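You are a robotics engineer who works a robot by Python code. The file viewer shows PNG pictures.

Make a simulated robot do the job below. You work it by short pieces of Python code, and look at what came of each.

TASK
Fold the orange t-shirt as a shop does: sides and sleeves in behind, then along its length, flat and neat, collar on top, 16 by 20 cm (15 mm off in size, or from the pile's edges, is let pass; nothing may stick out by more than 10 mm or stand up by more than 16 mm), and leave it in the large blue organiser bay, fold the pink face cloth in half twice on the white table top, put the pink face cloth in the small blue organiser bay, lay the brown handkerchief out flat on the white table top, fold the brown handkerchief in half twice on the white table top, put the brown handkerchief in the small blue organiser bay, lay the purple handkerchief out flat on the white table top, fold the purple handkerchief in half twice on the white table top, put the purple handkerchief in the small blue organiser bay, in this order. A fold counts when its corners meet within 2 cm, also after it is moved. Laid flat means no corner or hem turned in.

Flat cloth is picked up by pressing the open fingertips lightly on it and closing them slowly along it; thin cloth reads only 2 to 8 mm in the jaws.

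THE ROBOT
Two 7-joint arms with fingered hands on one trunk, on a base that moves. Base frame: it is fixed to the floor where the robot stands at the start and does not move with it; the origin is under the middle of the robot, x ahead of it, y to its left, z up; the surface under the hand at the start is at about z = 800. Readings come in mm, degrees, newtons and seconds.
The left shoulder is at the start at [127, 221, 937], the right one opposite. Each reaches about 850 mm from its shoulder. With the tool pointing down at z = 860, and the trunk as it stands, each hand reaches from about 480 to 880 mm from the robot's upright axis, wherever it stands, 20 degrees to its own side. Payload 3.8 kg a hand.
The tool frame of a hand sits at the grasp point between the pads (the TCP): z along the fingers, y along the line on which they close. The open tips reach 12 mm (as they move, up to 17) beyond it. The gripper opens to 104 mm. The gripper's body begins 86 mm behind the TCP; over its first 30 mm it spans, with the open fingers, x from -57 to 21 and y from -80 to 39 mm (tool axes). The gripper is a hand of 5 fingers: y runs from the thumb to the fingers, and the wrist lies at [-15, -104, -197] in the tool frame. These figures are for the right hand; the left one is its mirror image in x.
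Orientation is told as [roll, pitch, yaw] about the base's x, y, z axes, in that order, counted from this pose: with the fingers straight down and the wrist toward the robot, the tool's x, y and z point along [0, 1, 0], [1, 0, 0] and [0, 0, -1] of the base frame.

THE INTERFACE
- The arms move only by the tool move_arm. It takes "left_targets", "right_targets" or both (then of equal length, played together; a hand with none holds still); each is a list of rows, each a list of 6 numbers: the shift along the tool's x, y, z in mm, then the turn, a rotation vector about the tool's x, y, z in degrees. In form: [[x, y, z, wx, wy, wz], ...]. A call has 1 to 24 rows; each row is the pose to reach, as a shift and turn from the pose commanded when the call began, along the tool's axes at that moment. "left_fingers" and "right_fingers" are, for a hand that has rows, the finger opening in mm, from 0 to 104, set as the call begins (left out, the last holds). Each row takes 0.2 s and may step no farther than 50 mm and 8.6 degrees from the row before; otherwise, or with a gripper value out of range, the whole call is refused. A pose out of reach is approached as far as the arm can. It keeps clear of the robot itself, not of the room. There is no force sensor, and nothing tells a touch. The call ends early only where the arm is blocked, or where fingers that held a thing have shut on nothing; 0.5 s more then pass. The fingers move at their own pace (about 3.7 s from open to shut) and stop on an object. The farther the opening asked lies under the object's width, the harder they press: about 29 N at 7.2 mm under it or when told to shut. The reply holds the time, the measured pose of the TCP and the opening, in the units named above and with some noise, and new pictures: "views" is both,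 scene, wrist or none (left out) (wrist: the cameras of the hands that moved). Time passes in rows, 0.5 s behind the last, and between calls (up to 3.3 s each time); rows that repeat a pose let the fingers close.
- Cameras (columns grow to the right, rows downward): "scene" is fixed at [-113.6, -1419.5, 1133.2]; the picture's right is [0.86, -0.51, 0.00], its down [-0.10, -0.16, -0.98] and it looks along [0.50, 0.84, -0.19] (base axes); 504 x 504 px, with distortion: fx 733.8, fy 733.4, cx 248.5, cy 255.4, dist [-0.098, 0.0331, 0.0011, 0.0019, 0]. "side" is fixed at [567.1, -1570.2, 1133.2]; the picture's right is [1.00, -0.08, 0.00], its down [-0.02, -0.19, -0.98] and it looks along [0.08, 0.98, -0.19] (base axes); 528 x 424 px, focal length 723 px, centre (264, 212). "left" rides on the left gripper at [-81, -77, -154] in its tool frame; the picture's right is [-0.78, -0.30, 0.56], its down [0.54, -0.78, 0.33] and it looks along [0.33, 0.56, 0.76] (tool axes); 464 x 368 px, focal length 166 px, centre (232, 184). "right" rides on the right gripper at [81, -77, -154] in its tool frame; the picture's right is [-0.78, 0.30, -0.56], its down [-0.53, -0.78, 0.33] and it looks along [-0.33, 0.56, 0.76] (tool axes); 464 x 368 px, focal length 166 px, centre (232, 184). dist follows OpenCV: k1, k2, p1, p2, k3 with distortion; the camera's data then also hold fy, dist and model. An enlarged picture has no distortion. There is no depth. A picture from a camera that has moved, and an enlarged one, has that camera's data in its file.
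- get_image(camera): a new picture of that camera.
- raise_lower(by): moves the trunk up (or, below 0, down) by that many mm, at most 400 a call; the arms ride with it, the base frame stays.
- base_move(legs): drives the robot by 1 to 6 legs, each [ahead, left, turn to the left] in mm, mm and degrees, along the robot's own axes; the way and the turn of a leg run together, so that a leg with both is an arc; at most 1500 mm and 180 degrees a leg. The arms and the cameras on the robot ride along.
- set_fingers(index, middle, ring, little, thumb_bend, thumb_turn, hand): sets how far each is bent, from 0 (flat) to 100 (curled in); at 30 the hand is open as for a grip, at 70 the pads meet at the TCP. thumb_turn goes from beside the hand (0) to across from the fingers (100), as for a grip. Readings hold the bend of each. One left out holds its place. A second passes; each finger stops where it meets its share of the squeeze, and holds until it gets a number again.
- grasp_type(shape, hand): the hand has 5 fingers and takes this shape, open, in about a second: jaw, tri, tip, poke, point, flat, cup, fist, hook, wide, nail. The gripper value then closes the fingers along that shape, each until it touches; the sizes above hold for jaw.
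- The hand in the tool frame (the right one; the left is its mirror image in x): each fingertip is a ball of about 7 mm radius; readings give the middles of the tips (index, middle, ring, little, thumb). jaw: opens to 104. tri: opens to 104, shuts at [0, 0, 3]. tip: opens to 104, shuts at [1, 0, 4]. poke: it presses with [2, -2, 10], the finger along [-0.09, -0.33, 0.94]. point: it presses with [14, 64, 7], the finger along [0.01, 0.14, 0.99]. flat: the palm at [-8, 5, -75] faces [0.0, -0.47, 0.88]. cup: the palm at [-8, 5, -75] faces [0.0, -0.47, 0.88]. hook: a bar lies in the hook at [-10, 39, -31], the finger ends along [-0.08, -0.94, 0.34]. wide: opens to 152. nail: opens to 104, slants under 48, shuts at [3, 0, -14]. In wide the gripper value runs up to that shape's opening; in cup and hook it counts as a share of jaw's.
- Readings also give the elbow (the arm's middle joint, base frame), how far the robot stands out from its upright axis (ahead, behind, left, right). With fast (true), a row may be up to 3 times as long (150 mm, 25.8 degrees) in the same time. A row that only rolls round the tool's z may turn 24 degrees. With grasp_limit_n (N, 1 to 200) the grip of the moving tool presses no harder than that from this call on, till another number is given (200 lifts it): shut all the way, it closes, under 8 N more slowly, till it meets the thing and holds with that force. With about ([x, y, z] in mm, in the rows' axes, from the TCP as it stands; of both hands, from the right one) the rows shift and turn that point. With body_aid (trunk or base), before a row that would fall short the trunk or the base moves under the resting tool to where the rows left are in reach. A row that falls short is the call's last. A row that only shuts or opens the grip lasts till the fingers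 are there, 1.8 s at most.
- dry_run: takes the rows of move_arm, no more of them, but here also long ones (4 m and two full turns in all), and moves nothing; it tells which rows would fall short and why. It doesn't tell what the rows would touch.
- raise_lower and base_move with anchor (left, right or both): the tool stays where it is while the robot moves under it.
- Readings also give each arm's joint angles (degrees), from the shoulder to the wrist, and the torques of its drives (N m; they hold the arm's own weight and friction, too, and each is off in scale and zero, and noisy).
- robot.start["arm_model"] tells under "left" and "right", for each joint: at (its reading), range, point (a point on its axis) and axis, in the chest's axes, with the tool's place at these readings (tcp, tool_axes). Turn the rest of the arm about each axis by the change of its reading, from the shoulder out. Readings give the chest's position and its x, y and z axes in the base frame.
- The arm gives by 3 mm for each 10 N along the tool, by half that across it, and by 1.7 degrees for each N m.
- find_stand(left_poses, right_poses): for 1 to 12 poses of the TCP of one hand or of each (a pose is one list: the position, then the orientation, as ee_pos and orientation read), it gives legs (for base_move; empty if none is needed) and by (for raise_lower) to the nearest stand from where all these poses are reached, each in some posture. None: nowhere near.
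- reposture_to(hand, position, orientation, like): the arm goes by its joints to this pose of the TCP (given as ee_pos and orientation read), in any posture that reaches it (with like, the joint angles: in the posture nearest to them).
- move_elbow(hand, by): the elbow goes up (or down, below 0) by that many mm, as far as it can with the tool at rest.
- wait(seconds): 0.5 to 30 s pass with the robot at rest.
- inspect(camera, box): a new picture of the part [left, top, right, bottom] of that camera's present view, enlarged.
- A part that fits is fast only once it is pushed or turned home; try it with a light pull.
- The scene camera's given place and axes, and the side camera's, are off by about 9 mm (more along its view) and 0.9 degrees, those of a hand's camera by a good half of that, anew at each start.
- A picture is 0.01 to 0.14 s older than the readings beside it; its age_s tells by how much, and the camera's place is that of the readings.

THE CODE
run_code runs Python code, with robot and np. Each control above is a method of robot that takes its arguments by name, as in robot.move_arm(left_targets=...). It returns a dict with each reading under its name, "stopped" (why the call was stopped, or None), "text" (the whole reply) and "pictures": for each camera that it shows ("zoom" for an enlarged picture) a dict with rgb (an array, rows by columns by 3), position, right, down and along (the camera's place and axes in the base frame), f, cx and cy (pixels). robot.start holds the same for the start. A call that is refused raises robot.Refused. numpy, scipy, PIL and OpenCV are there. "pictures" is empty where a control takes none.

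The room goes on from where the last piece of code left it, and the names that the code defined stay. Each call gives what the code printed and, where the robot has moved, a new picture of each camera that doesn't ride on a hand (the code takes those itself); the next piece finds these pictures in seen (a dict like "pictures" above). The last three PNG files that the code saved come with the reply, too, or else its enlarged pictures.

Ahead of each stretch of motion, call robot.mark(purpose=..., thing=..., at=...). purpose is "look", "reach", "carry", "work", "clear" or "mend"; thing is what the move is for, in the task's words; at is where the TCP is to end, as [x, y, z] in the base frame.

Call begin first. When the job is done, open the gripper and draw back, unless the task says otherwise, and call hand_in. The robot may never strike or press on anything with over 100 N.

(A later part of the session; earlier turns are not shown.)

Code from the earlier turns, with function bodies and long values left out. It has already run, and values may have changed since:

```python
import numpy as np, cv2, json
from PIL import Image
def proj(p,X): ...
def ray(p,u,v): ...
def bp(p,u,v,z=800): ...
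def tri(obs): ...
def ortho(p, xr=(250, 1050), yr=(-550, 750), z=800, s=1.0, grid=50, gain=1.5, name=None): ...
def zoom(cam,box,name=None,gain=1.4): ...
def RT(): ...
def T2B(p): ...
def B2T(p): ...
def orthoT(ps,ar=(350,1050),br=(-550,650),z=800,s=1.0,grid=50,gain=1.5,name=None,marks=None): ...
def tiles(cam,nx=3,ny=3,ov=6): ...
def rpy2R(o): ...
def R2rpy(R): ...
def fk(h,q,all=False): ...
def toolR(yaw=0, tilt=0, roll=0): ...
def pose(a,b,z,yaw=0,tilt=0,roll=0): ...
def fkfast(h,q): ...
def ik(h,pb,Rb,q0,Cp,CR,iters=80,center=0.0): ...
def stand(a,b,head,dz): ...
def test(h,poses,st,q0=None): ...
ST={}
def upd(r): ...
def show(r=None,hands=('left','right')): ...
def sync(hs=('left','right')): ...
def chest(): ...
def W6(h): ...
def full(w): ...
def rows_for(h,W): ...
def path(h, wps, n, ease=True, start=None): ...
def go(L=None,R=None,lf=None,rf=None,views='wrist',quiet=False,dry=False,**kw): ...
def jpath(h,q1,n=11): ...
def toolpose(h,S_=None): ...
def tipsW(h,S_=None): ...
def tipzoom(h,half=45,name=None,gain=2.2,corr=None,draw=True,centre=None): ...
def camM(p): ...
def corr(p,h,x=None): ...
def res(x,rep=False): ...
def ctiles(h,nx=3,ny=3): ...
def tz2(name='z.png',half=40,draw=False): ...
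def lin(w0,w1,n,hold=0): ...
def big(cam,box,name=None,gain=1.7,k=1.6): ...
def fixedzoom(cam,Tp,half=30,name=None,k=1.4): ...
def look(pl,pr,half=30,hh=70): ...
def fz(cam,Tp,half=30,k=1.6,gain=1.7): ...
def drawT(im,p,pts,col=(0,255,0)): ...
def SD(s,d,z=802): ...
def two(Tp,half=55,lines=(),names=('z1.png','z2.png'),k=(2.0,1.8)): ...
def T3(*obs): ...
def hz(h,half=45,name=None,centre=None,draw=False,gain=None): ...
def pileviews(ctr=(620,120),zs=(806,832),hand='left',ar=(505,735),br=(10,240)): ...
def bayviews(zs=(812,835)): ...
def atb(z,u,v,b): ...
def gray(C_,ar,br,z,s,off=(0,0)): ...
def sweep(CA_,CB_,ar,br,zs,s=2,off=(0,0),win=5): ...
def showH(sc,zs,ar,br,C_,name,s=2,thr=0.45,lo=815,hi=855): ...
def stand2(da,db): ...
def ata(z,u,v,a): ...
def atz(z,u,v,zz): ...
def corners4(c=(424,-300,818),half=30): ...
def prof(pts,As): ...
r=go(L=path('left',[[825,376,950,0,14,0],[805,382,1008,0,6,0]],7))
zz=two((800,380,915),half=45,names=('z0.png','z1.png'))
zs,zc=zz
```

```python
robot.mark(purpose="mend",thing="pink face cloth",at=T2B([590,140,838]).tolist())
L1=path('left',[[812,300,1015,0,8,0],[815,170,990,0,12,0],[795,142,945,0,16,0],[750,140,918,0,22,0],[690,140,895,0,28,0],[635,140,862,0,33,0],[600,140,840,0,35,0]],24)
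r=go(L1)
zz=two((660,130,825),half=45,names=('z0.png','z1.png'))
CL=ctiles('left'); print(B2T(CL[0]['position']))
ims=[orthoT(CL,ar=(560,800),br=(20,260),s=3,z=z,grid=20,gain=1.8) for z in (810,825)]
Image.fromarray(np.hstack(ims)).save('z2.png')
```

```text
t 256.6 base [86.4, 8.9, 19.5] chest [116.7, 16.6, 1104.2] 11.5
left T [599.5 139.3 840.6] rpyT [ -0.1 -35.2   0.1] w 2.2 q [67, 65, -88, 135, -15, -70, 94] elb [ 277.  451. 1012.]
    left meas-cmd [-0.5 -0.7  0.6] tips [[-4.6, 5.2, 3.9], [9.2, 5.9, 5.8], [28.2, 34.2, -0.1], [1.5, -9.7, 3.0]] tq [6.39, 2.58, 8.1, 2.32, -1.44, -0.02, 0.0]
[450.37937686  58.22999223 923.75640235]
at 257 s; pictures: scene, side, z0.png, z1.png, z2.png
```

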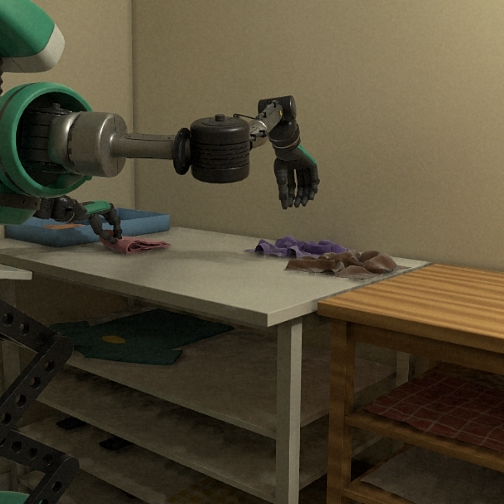

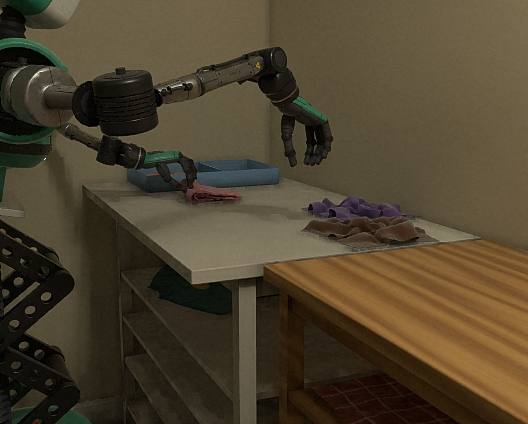

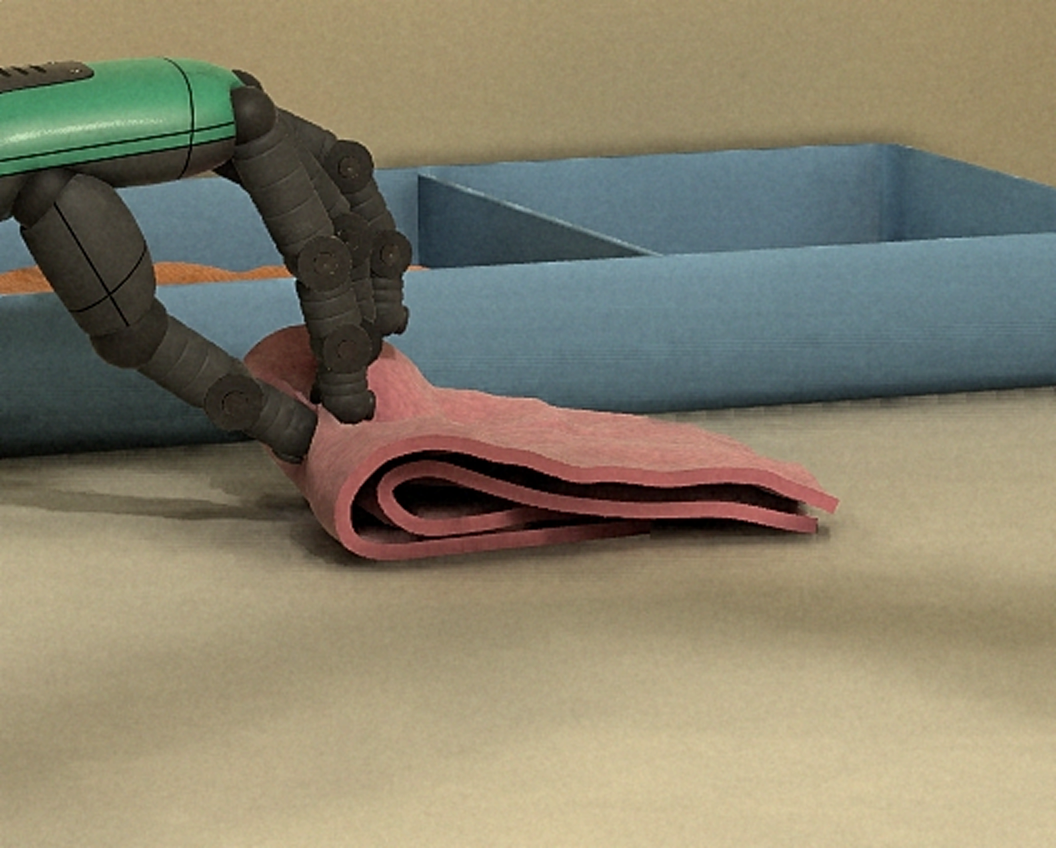

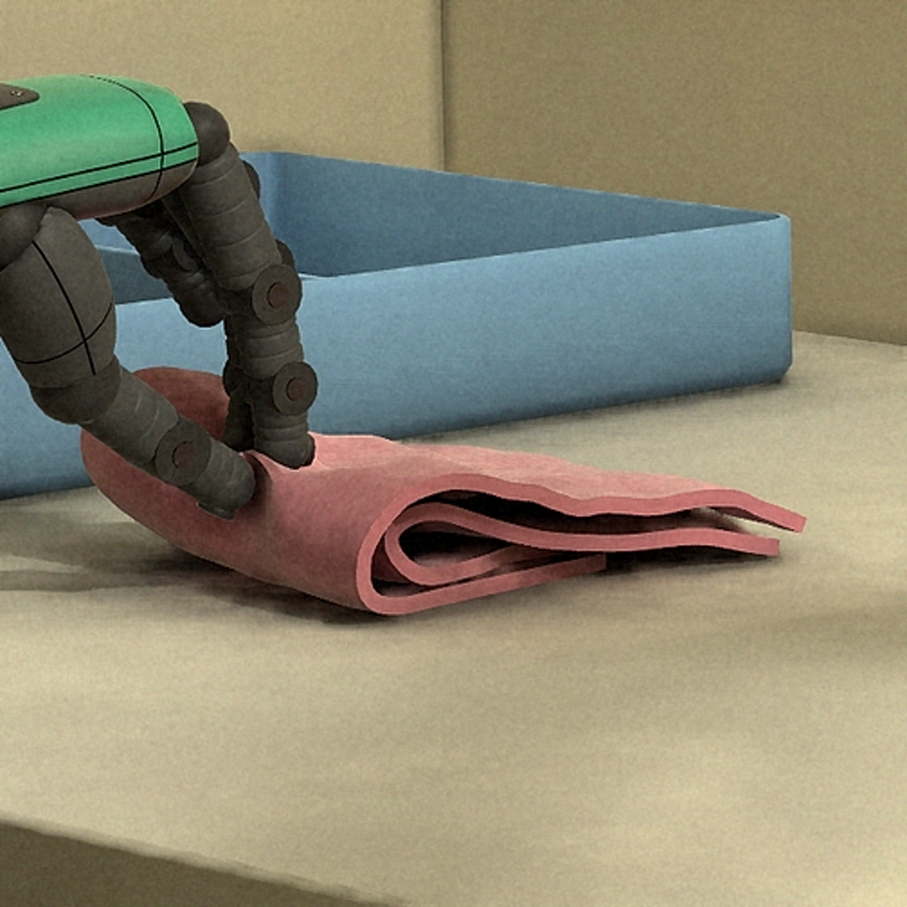

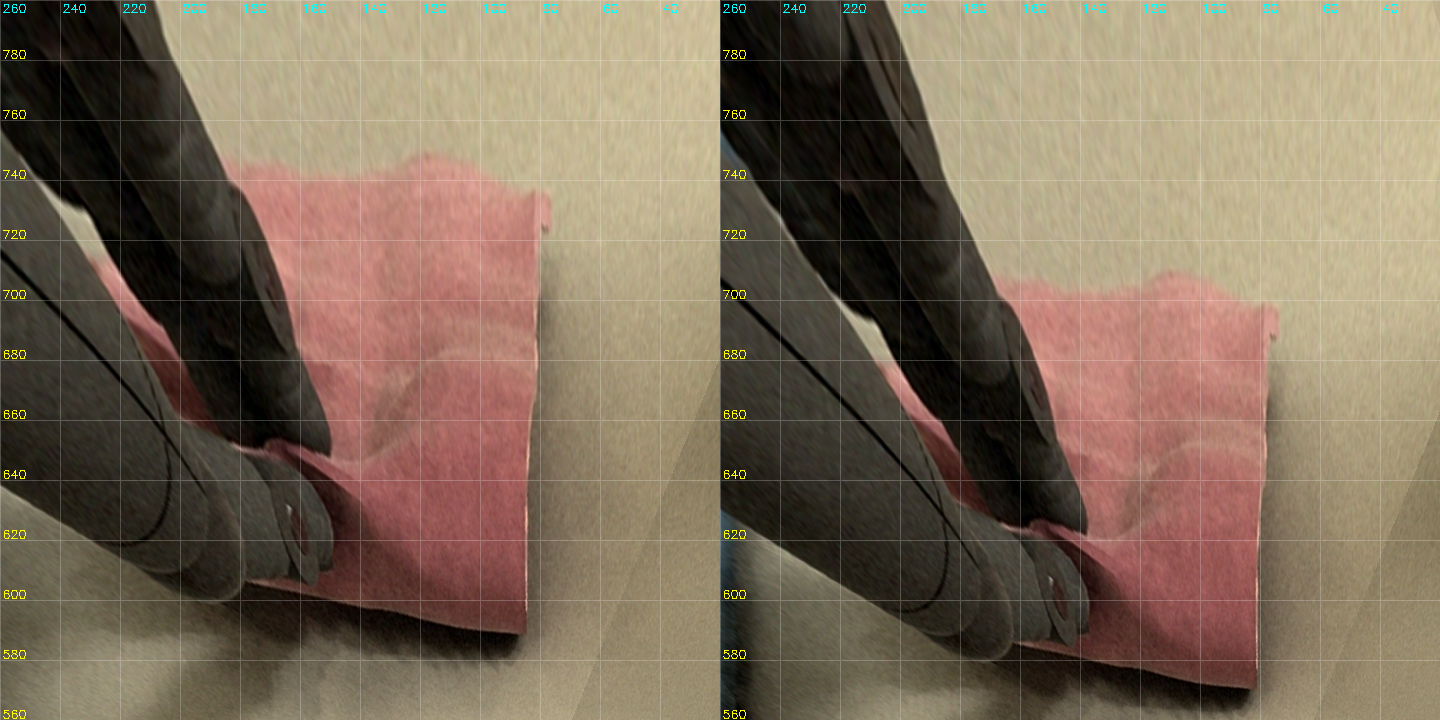

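```python
L=lin([600,140,840,0,35,0],[596,140,843,0,35,0],3)+list(path('left',[[590,140,862,0,28,0],[630,140,895,0,12,0],[705,138,870,0,1,0]],12,start=[596,140,843,0,35,0]))
r=go(L,lf=28)
zz=two((660,130,825),half=40,names=('z0.png','z1.png'))
CL=ctiles('left'); print(B2T(CL[0]['position']))
ims=[orthoT(CL,ar=(560,780),br=(20,260),s=3,z=z,grid=20,gain=1.8) for z in (810,825)]
Image.fromarray(np.hstack(ims)).save('z2.png'); print(ST['left_shape'],ST['left_bend'])
```

```text
t 260.0 base [86.4, 8.9, 19.5] chest [116.6, 16.6, 1104.6] 11.5
left T [704.9 136.9 870.6] rpyT [-0.1 -0.9 -0.1] w 29.0 q [86, 46, -76, 99, 50, -71, 55] elb [ 369.  390. 1045.]
    left meas-cmd [-0.1 -1.1  0.6] tips [[-6.3, 20.7, 4.1], [10.9, 21.6, 3.5], [27.8, 21.1, 0.7], [0.2, -21.9, 2.7]] tq [10.12, 1.24, 10.06, 1.14, -0.98, 0.39, 0.05]
[ 628.49990871   55.9973783  1024.00035863]
jaw [59.0, 59.0, 59.0, 59.0, 58.0, 100.0]
at 260 s; pictures: scene, side, z0.png, z1.png, z2.png
```

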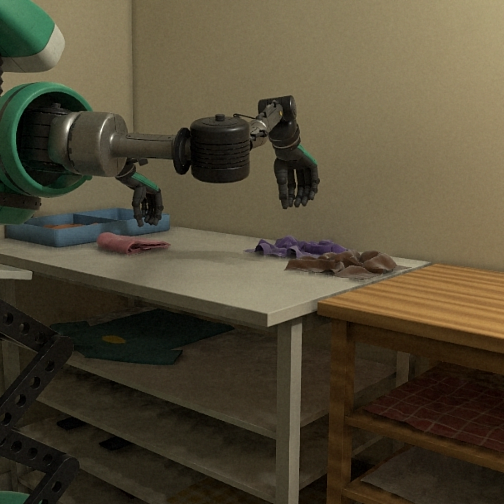

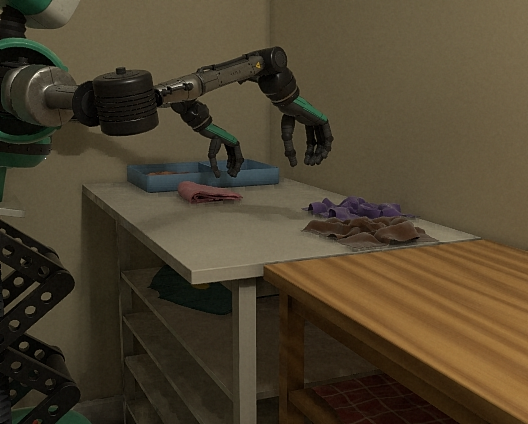

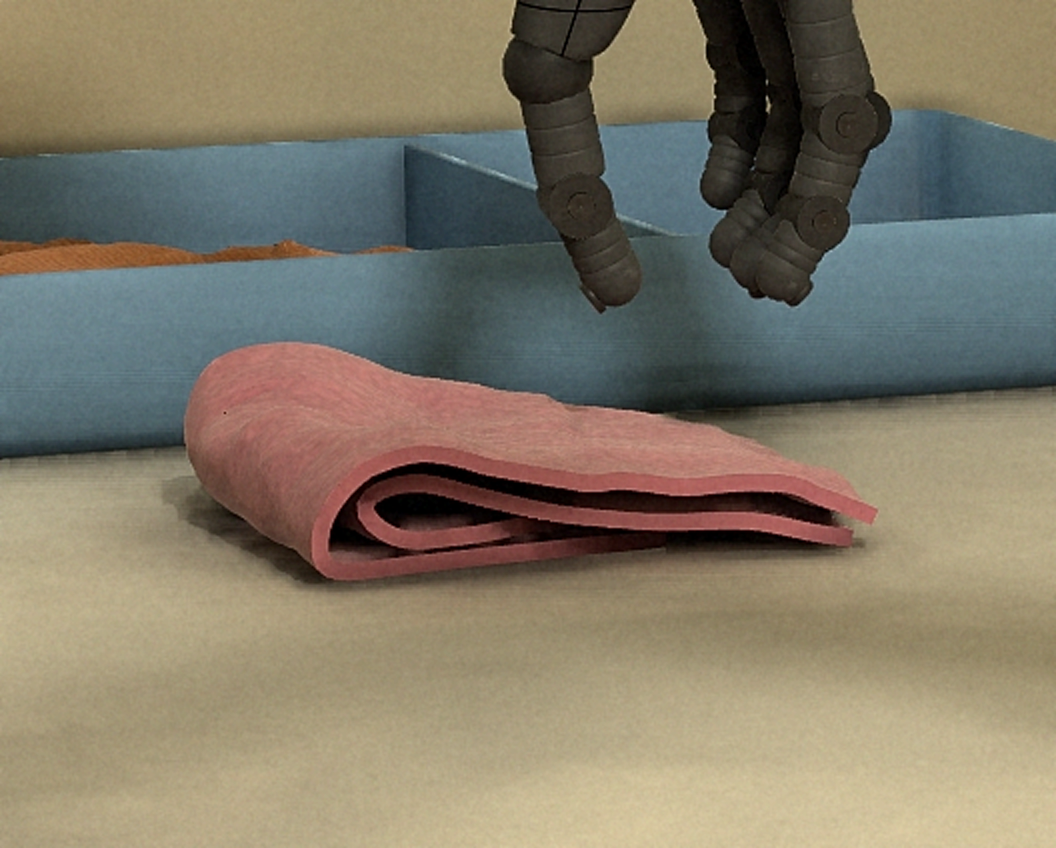

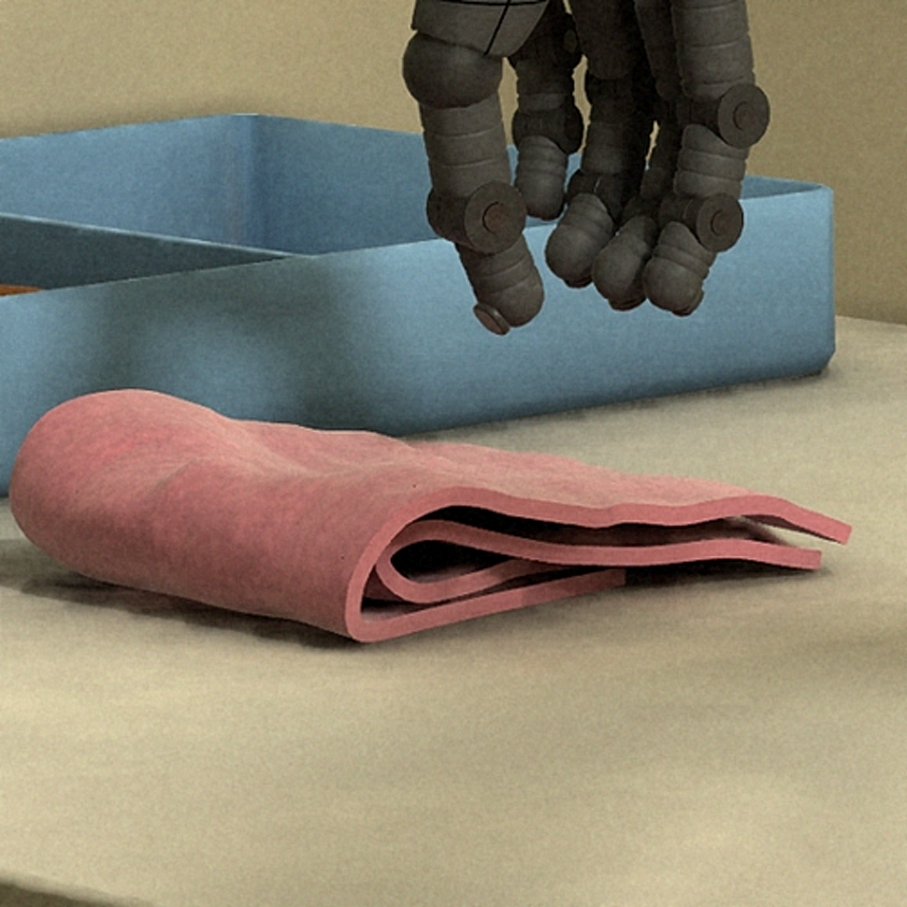

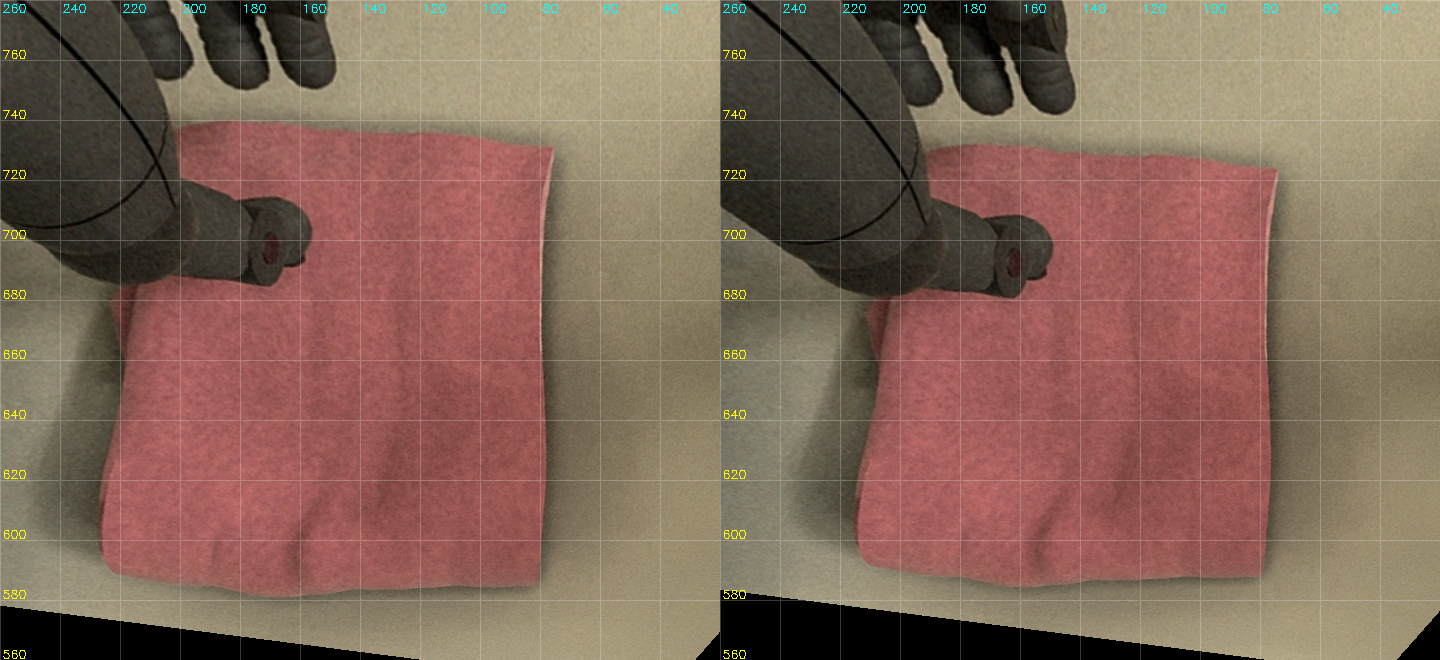

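```python
zs,zc=zz
for nm,p1,p2 in [('top',(875,516),(850,533)),('2nd',(851,538),(820,560)),('bottom',(663,541),(624,577)),('loop',(320,545),(352,605))]:
    print(nm,end=' '); T3((zs,*p1),(zc,*p2))
zs2,a=fz('side',(690,100,808),14,k=1.8,gain=3.2); Image.fromarray(a).save('z0.png')
zs2,a=fz('scene',(690,100,808),16,k=1.8,gain=3.2); Image.fromarray(a).save('z1.png')
```

```text
top [731.7  77.6 804.9] [array([-0.3, -1. ]), array([0.6, 0.8])]
2nd [727.5  83.4 798.6] [array([-0.3, -0.4]), array([0.6, 0.1])]
bottom [684.7 103.4 797.8] [array([-0.3, -0.6]), array([0.6, 0.4])]
loop [588.8  85.1 806.7] [array([-0.3, -0.1]), array([ 0.6, -0.2])]
at 260 s; pictures: z0.png, z1.png
```

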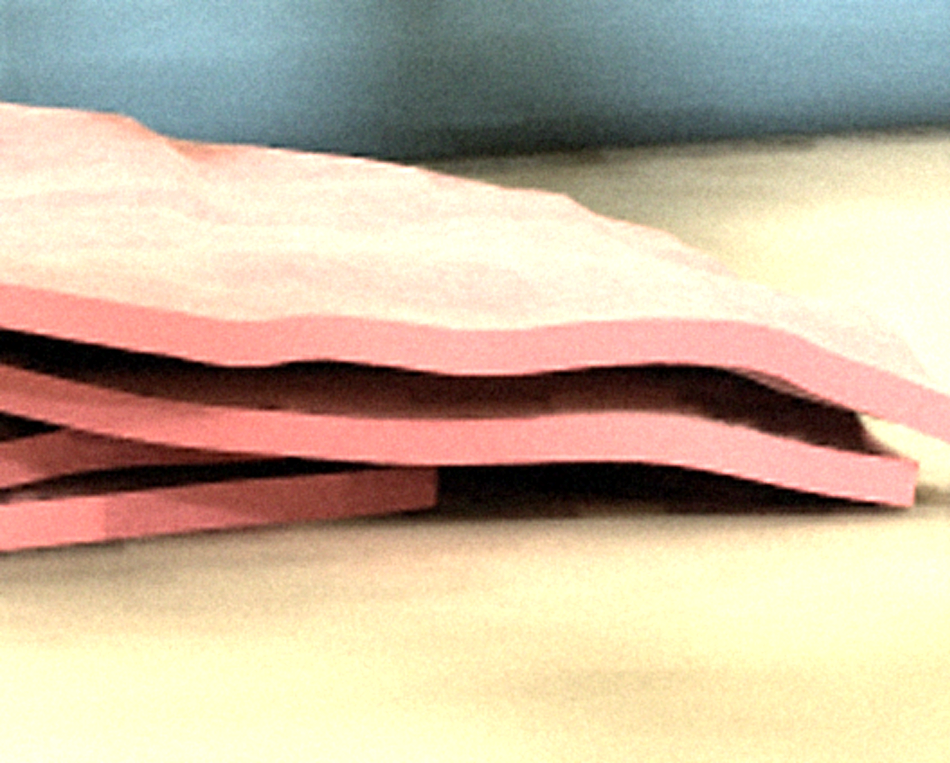

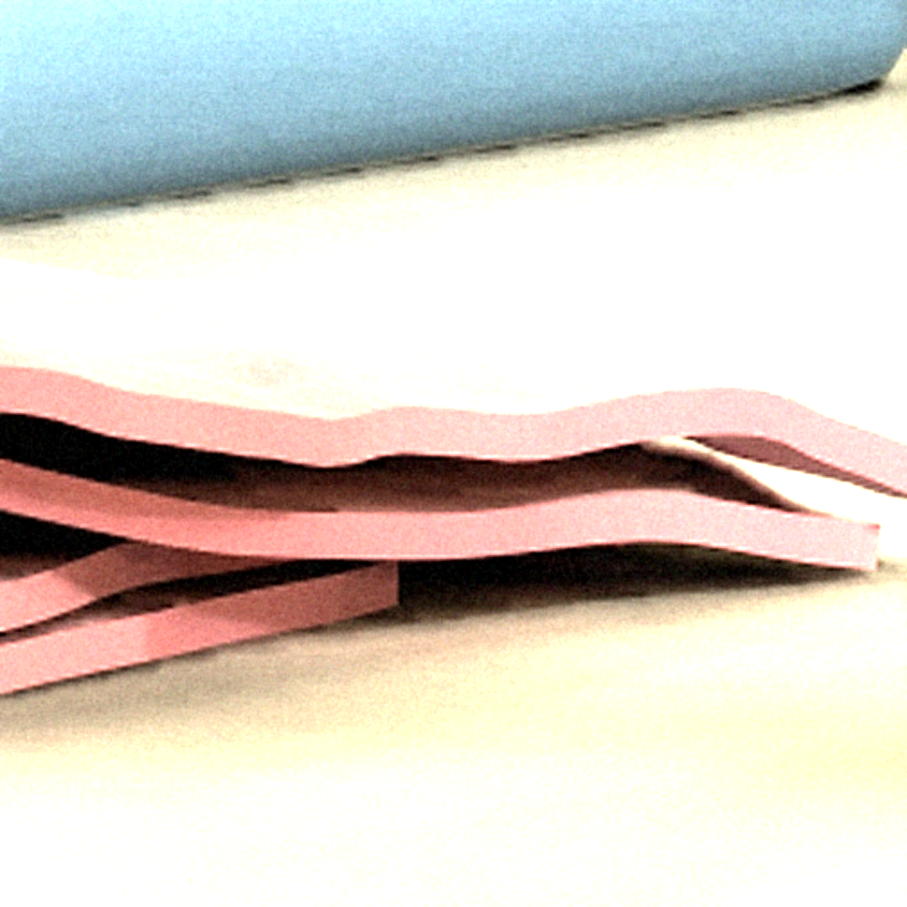

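```python
r=go(L=path('left',[[724,137,845,0,0,0],[728,137,814.5,0,-1,0]],7))
z,im=hz('left',50,name='z2.png',gain=2.2)
zz=two((700,110,815),half=25,names=('z0.png','z1.png'))
```

```text
t 261.8 base [86.3, 8.9, 19.6] chest [115.5, 15.8, 1104.6] 11.4
left T [727.8 134.9 821.4] rpyT [ 0.   0.6 -0.2] w 28.3 q [84, 41, -79, 89, 48, -66, 53] elb [ 381.  370. 1029.]
    left meas-cmd [-0.2 -2.1  6.9] tips [[-6.3, 20.7, 4.1], [10.9, 21.6, 3.5], [27.8, 21.1, 0.7], [1.0, -22.9, 2.7]] tq [6.9, 0.49, 5.03, 0.06, -0.1, -0.05, -0.05]
at 262 s; pictures: scene, side, z2.png, z0.png, z1.png
```

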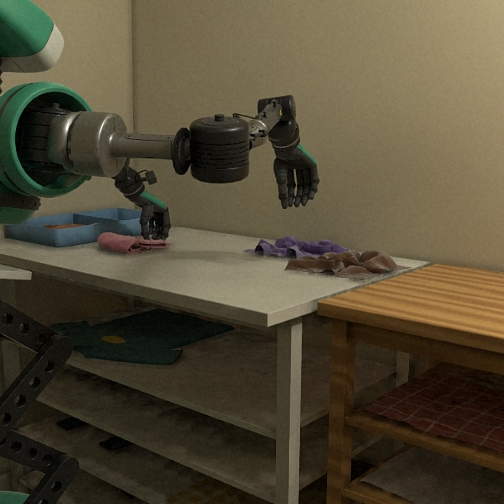

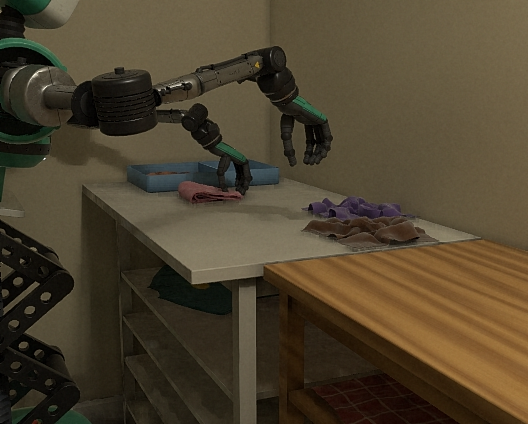

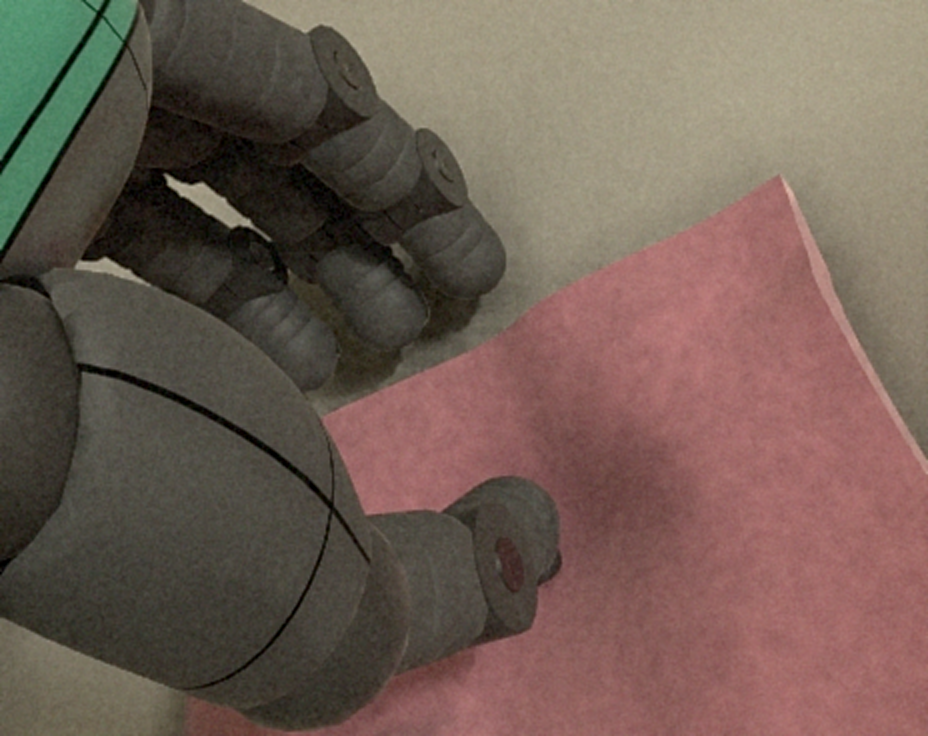

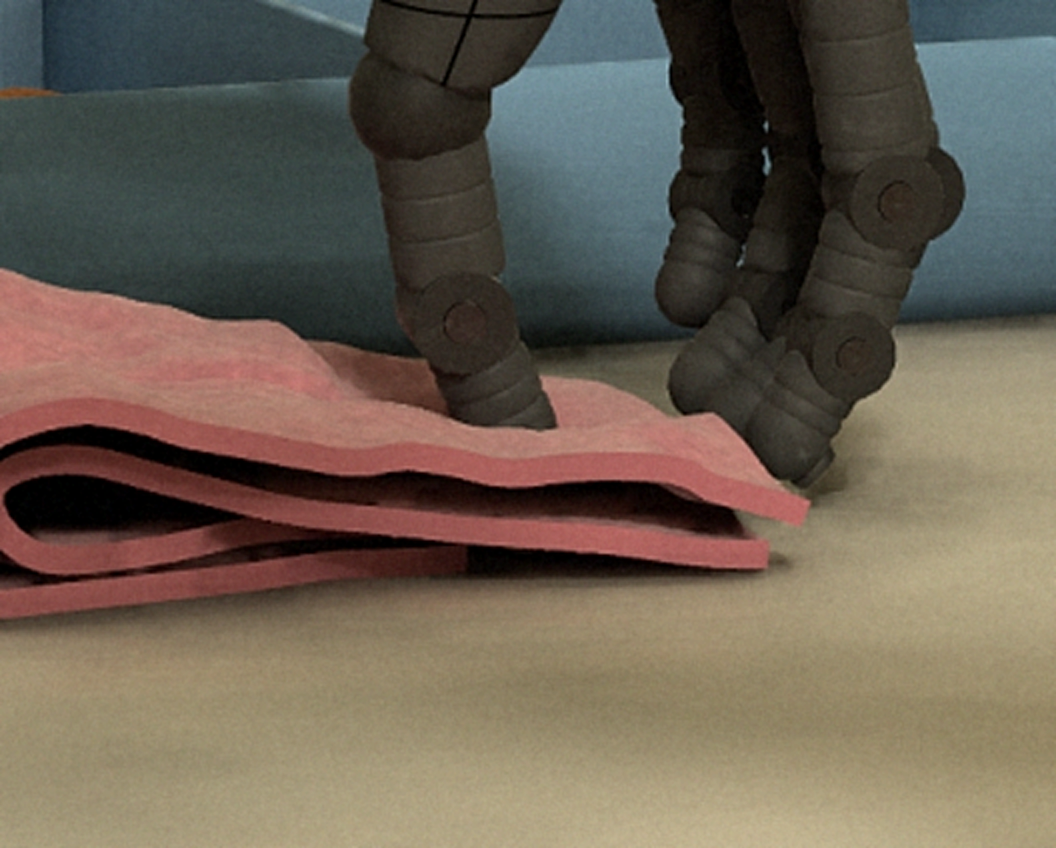

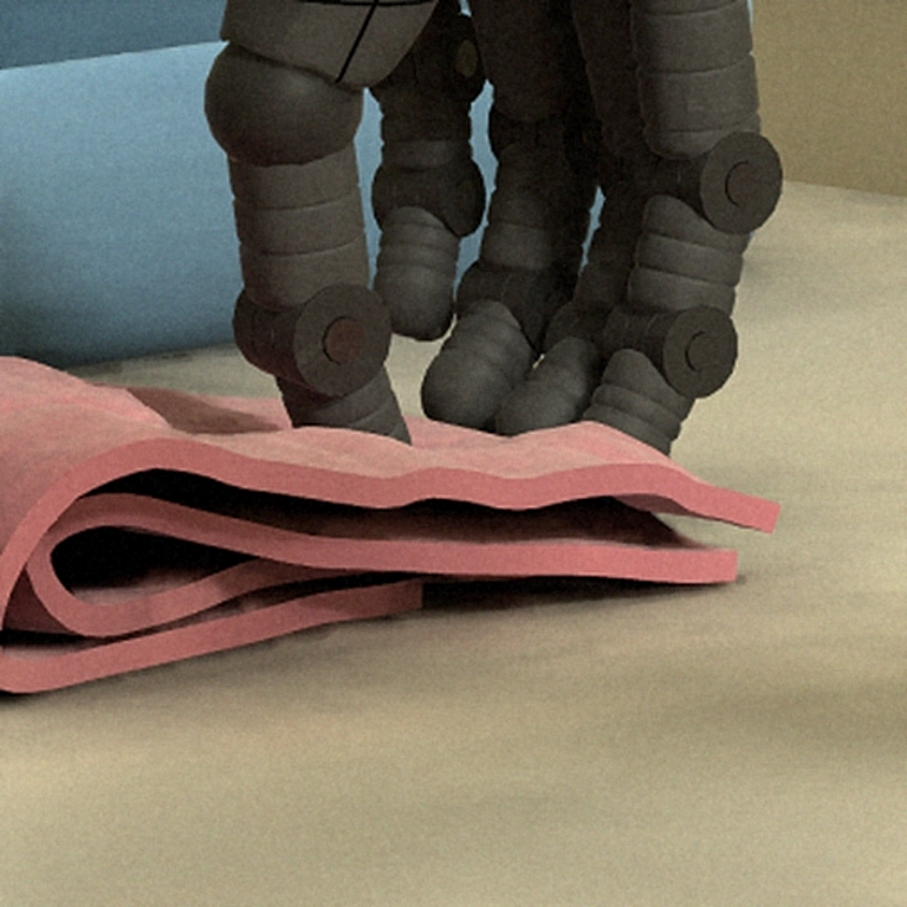

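```python
r=go(L=[[728,137,817,0,-3,0]]+lin([728,137,817,0,-3,0],[715,137,817.5,0,-3,0],5,hold=2),lf=0)
r=go(L=path('left',[[713,137,835,0,-2,0],[702,137,865,0,0,0]],4,ease=False))
z,im=hz('left',60,name='z2.png',gain=2.2)
zz=two((680,110,830),half=30,names=('z0.png','z1.png'))
```

```text
t 263.9 base [86.4, 8.9, 19.5] chest [116.4, 16.4, 1104.3] 11.5
left T [714.9 135.6 821.7] rpyT [0.  2.8 0. ] w 0.0 q [84, 42, -78, 92, 50, -68, 53] elb [ 378.  374. 1030.]
    left meas-cmd [-0.1 -1.4  4.2] tips [[-7.1, 1.4, 4.2], [10.1, 1.3, 3.6], [28.4, -0.7, -0.5], [0.0, -12.8, 1.9]] tq [8.46, 0.57, 7.04, 0.9, -0.15, 0.1, 0.01]
t 265.2 base [86.4, 8.9, 19.5] chest [116.8, 16.7, 1104.3] 11.5
left T [700.8 136.9 865.6] rpyT [ 0.1  0.2 -0.1] w 0.0 q [86, 45, -76, 99, 50, -72, 55] elb [ 370.  389. 1042.]
    left meas-cmd [-1.2 -0.1  0.6] tips [[-7.1, 1.4, 4.2], [10.9, 1.2, 3.6], [28.4, -0.7, -0.5], [-0.4, -12.1, 2.4]] tq [10.4, 1.17, 10.41, 1.09, -0.72, 0.25, 0.03]
at 265 s; pictures: scene, side, z2.png, z0.png, z1.png
```

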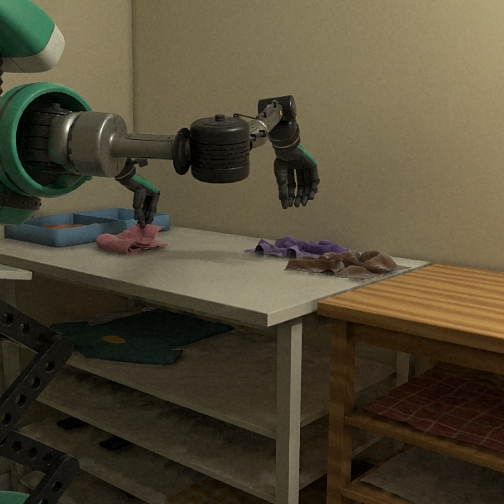

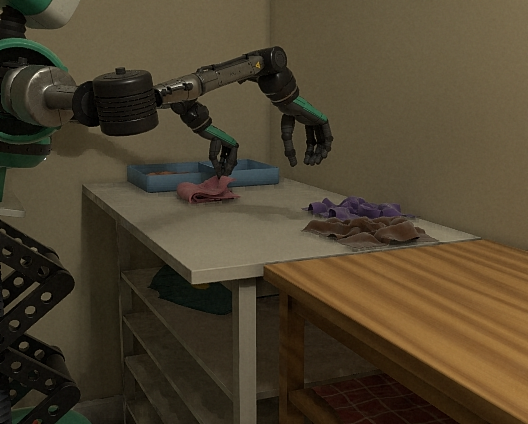

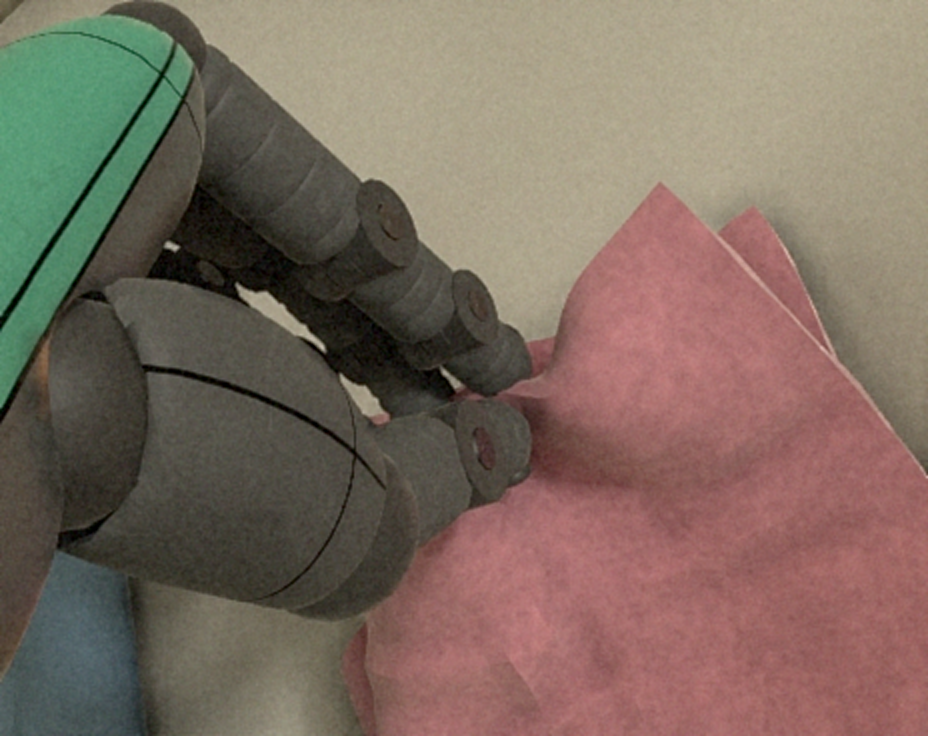

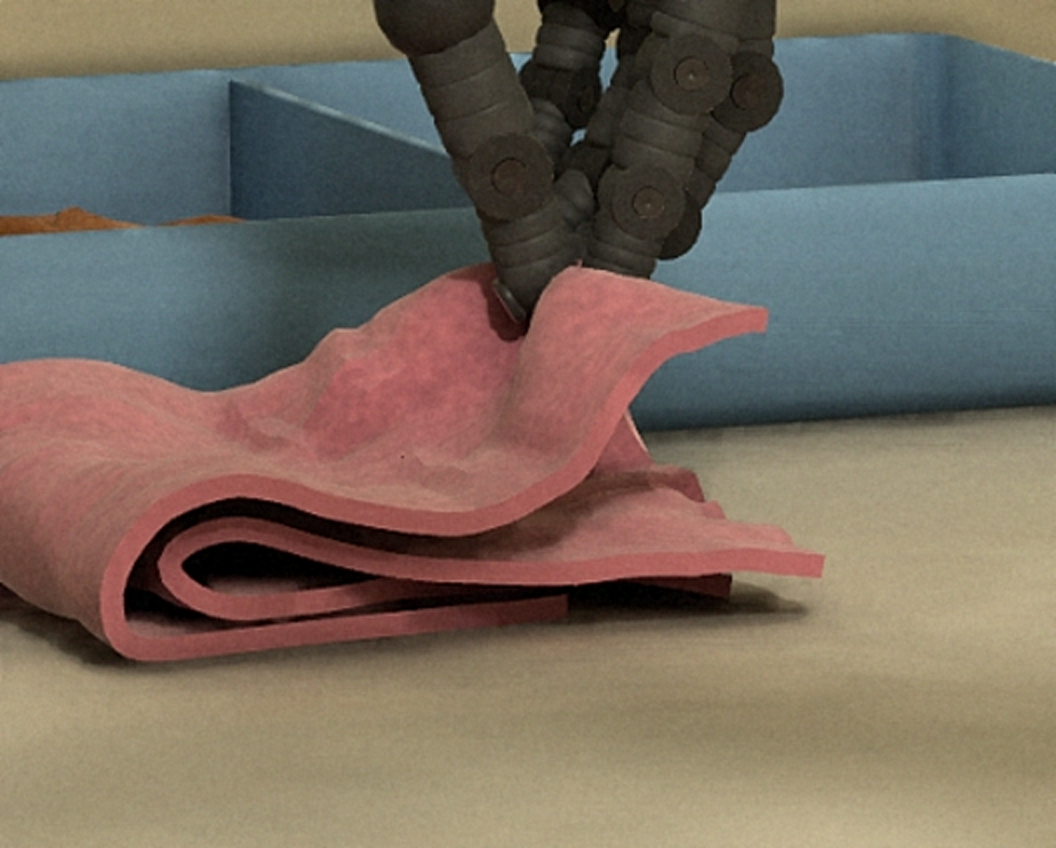

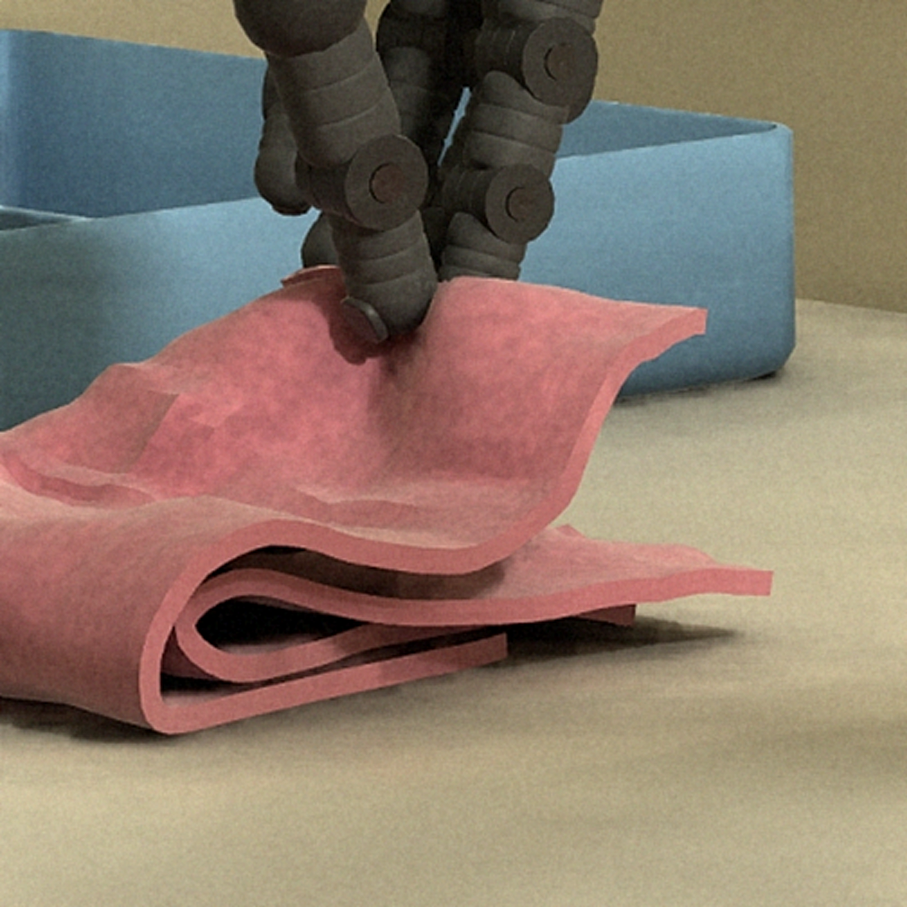

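```python
r=go(L=path('left',[[711,137,842,0,0,0],[715,137,828,0,0,0]],3,ease=False))
r=go(L=lin([715,137,828,0,0,0],[716,138,832,0,0,0],2)+list(path('left',[[710,142,846,0,0,0],[702,144,848,0,0,0]],4,start=[716,138,832,0,0,0])),lf=32)
CL=ctiles('left'); print(B2T(CL[0]['position']))
ims=[orthoT(CL,ar=(640,780),br=(50,240),s=4,z=z,grid=10,gain=1.8) for z in (812,820)]
Image.fromarray(np.hstack(ims)).save('z2.png')
zz=two((680,110,820),half=28,names=('z0.png','z1.png'))
```

```text
t 266.4 base [86.4, 8.9, 19.5] chest [117.0, 16.7, 1104.0] 11.6
left T [714.4 136.7 828.6] rpyT [ 0.2  0.3 -0.1] w 0.0 q [84, 43, -78, 94, 48, -67, 55] elb [ 374.  381. 1032.]
    left meas-cmd [-0.6 -0.3  0.6] tips [[-7.1, 1.4, 4.2], [10.9, 1.2, 3.6], [28.4, -0.7, -0.5], [-0.4, -12.1, 2.4]] tq [10.02, 0.38, 10.11, 0.65, -0.93, 0.37, 0.04]
t 267.9 base [86.4, 8.9, 19.5] chest [116.7, 16.8, 1104.0] 11.5
left T [702.  143.3 848.6] rpyT [ 0.1  0.2 -0.1] w 33.1 q [85, 46, -77, 99, 49, -70, 55] elb [ 367.  392. 1038.]
    left meas-cmd [-0.  -0.7  0.6] tips [[-5.3, 22.7, 3.8], [10.8, 23.4, 4.3], [26.6, 24.2, 0.0], [-0.6, -24.0, 3.1]] tq [9.73, 0.97, 10.05, 1.18, -0.92, 0.27, 0.04]
[ 628.49959633   61.81511615 1003.15463385]
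at 268 s; pictures: scene, side, z2.png, z0.png, z1.png
```

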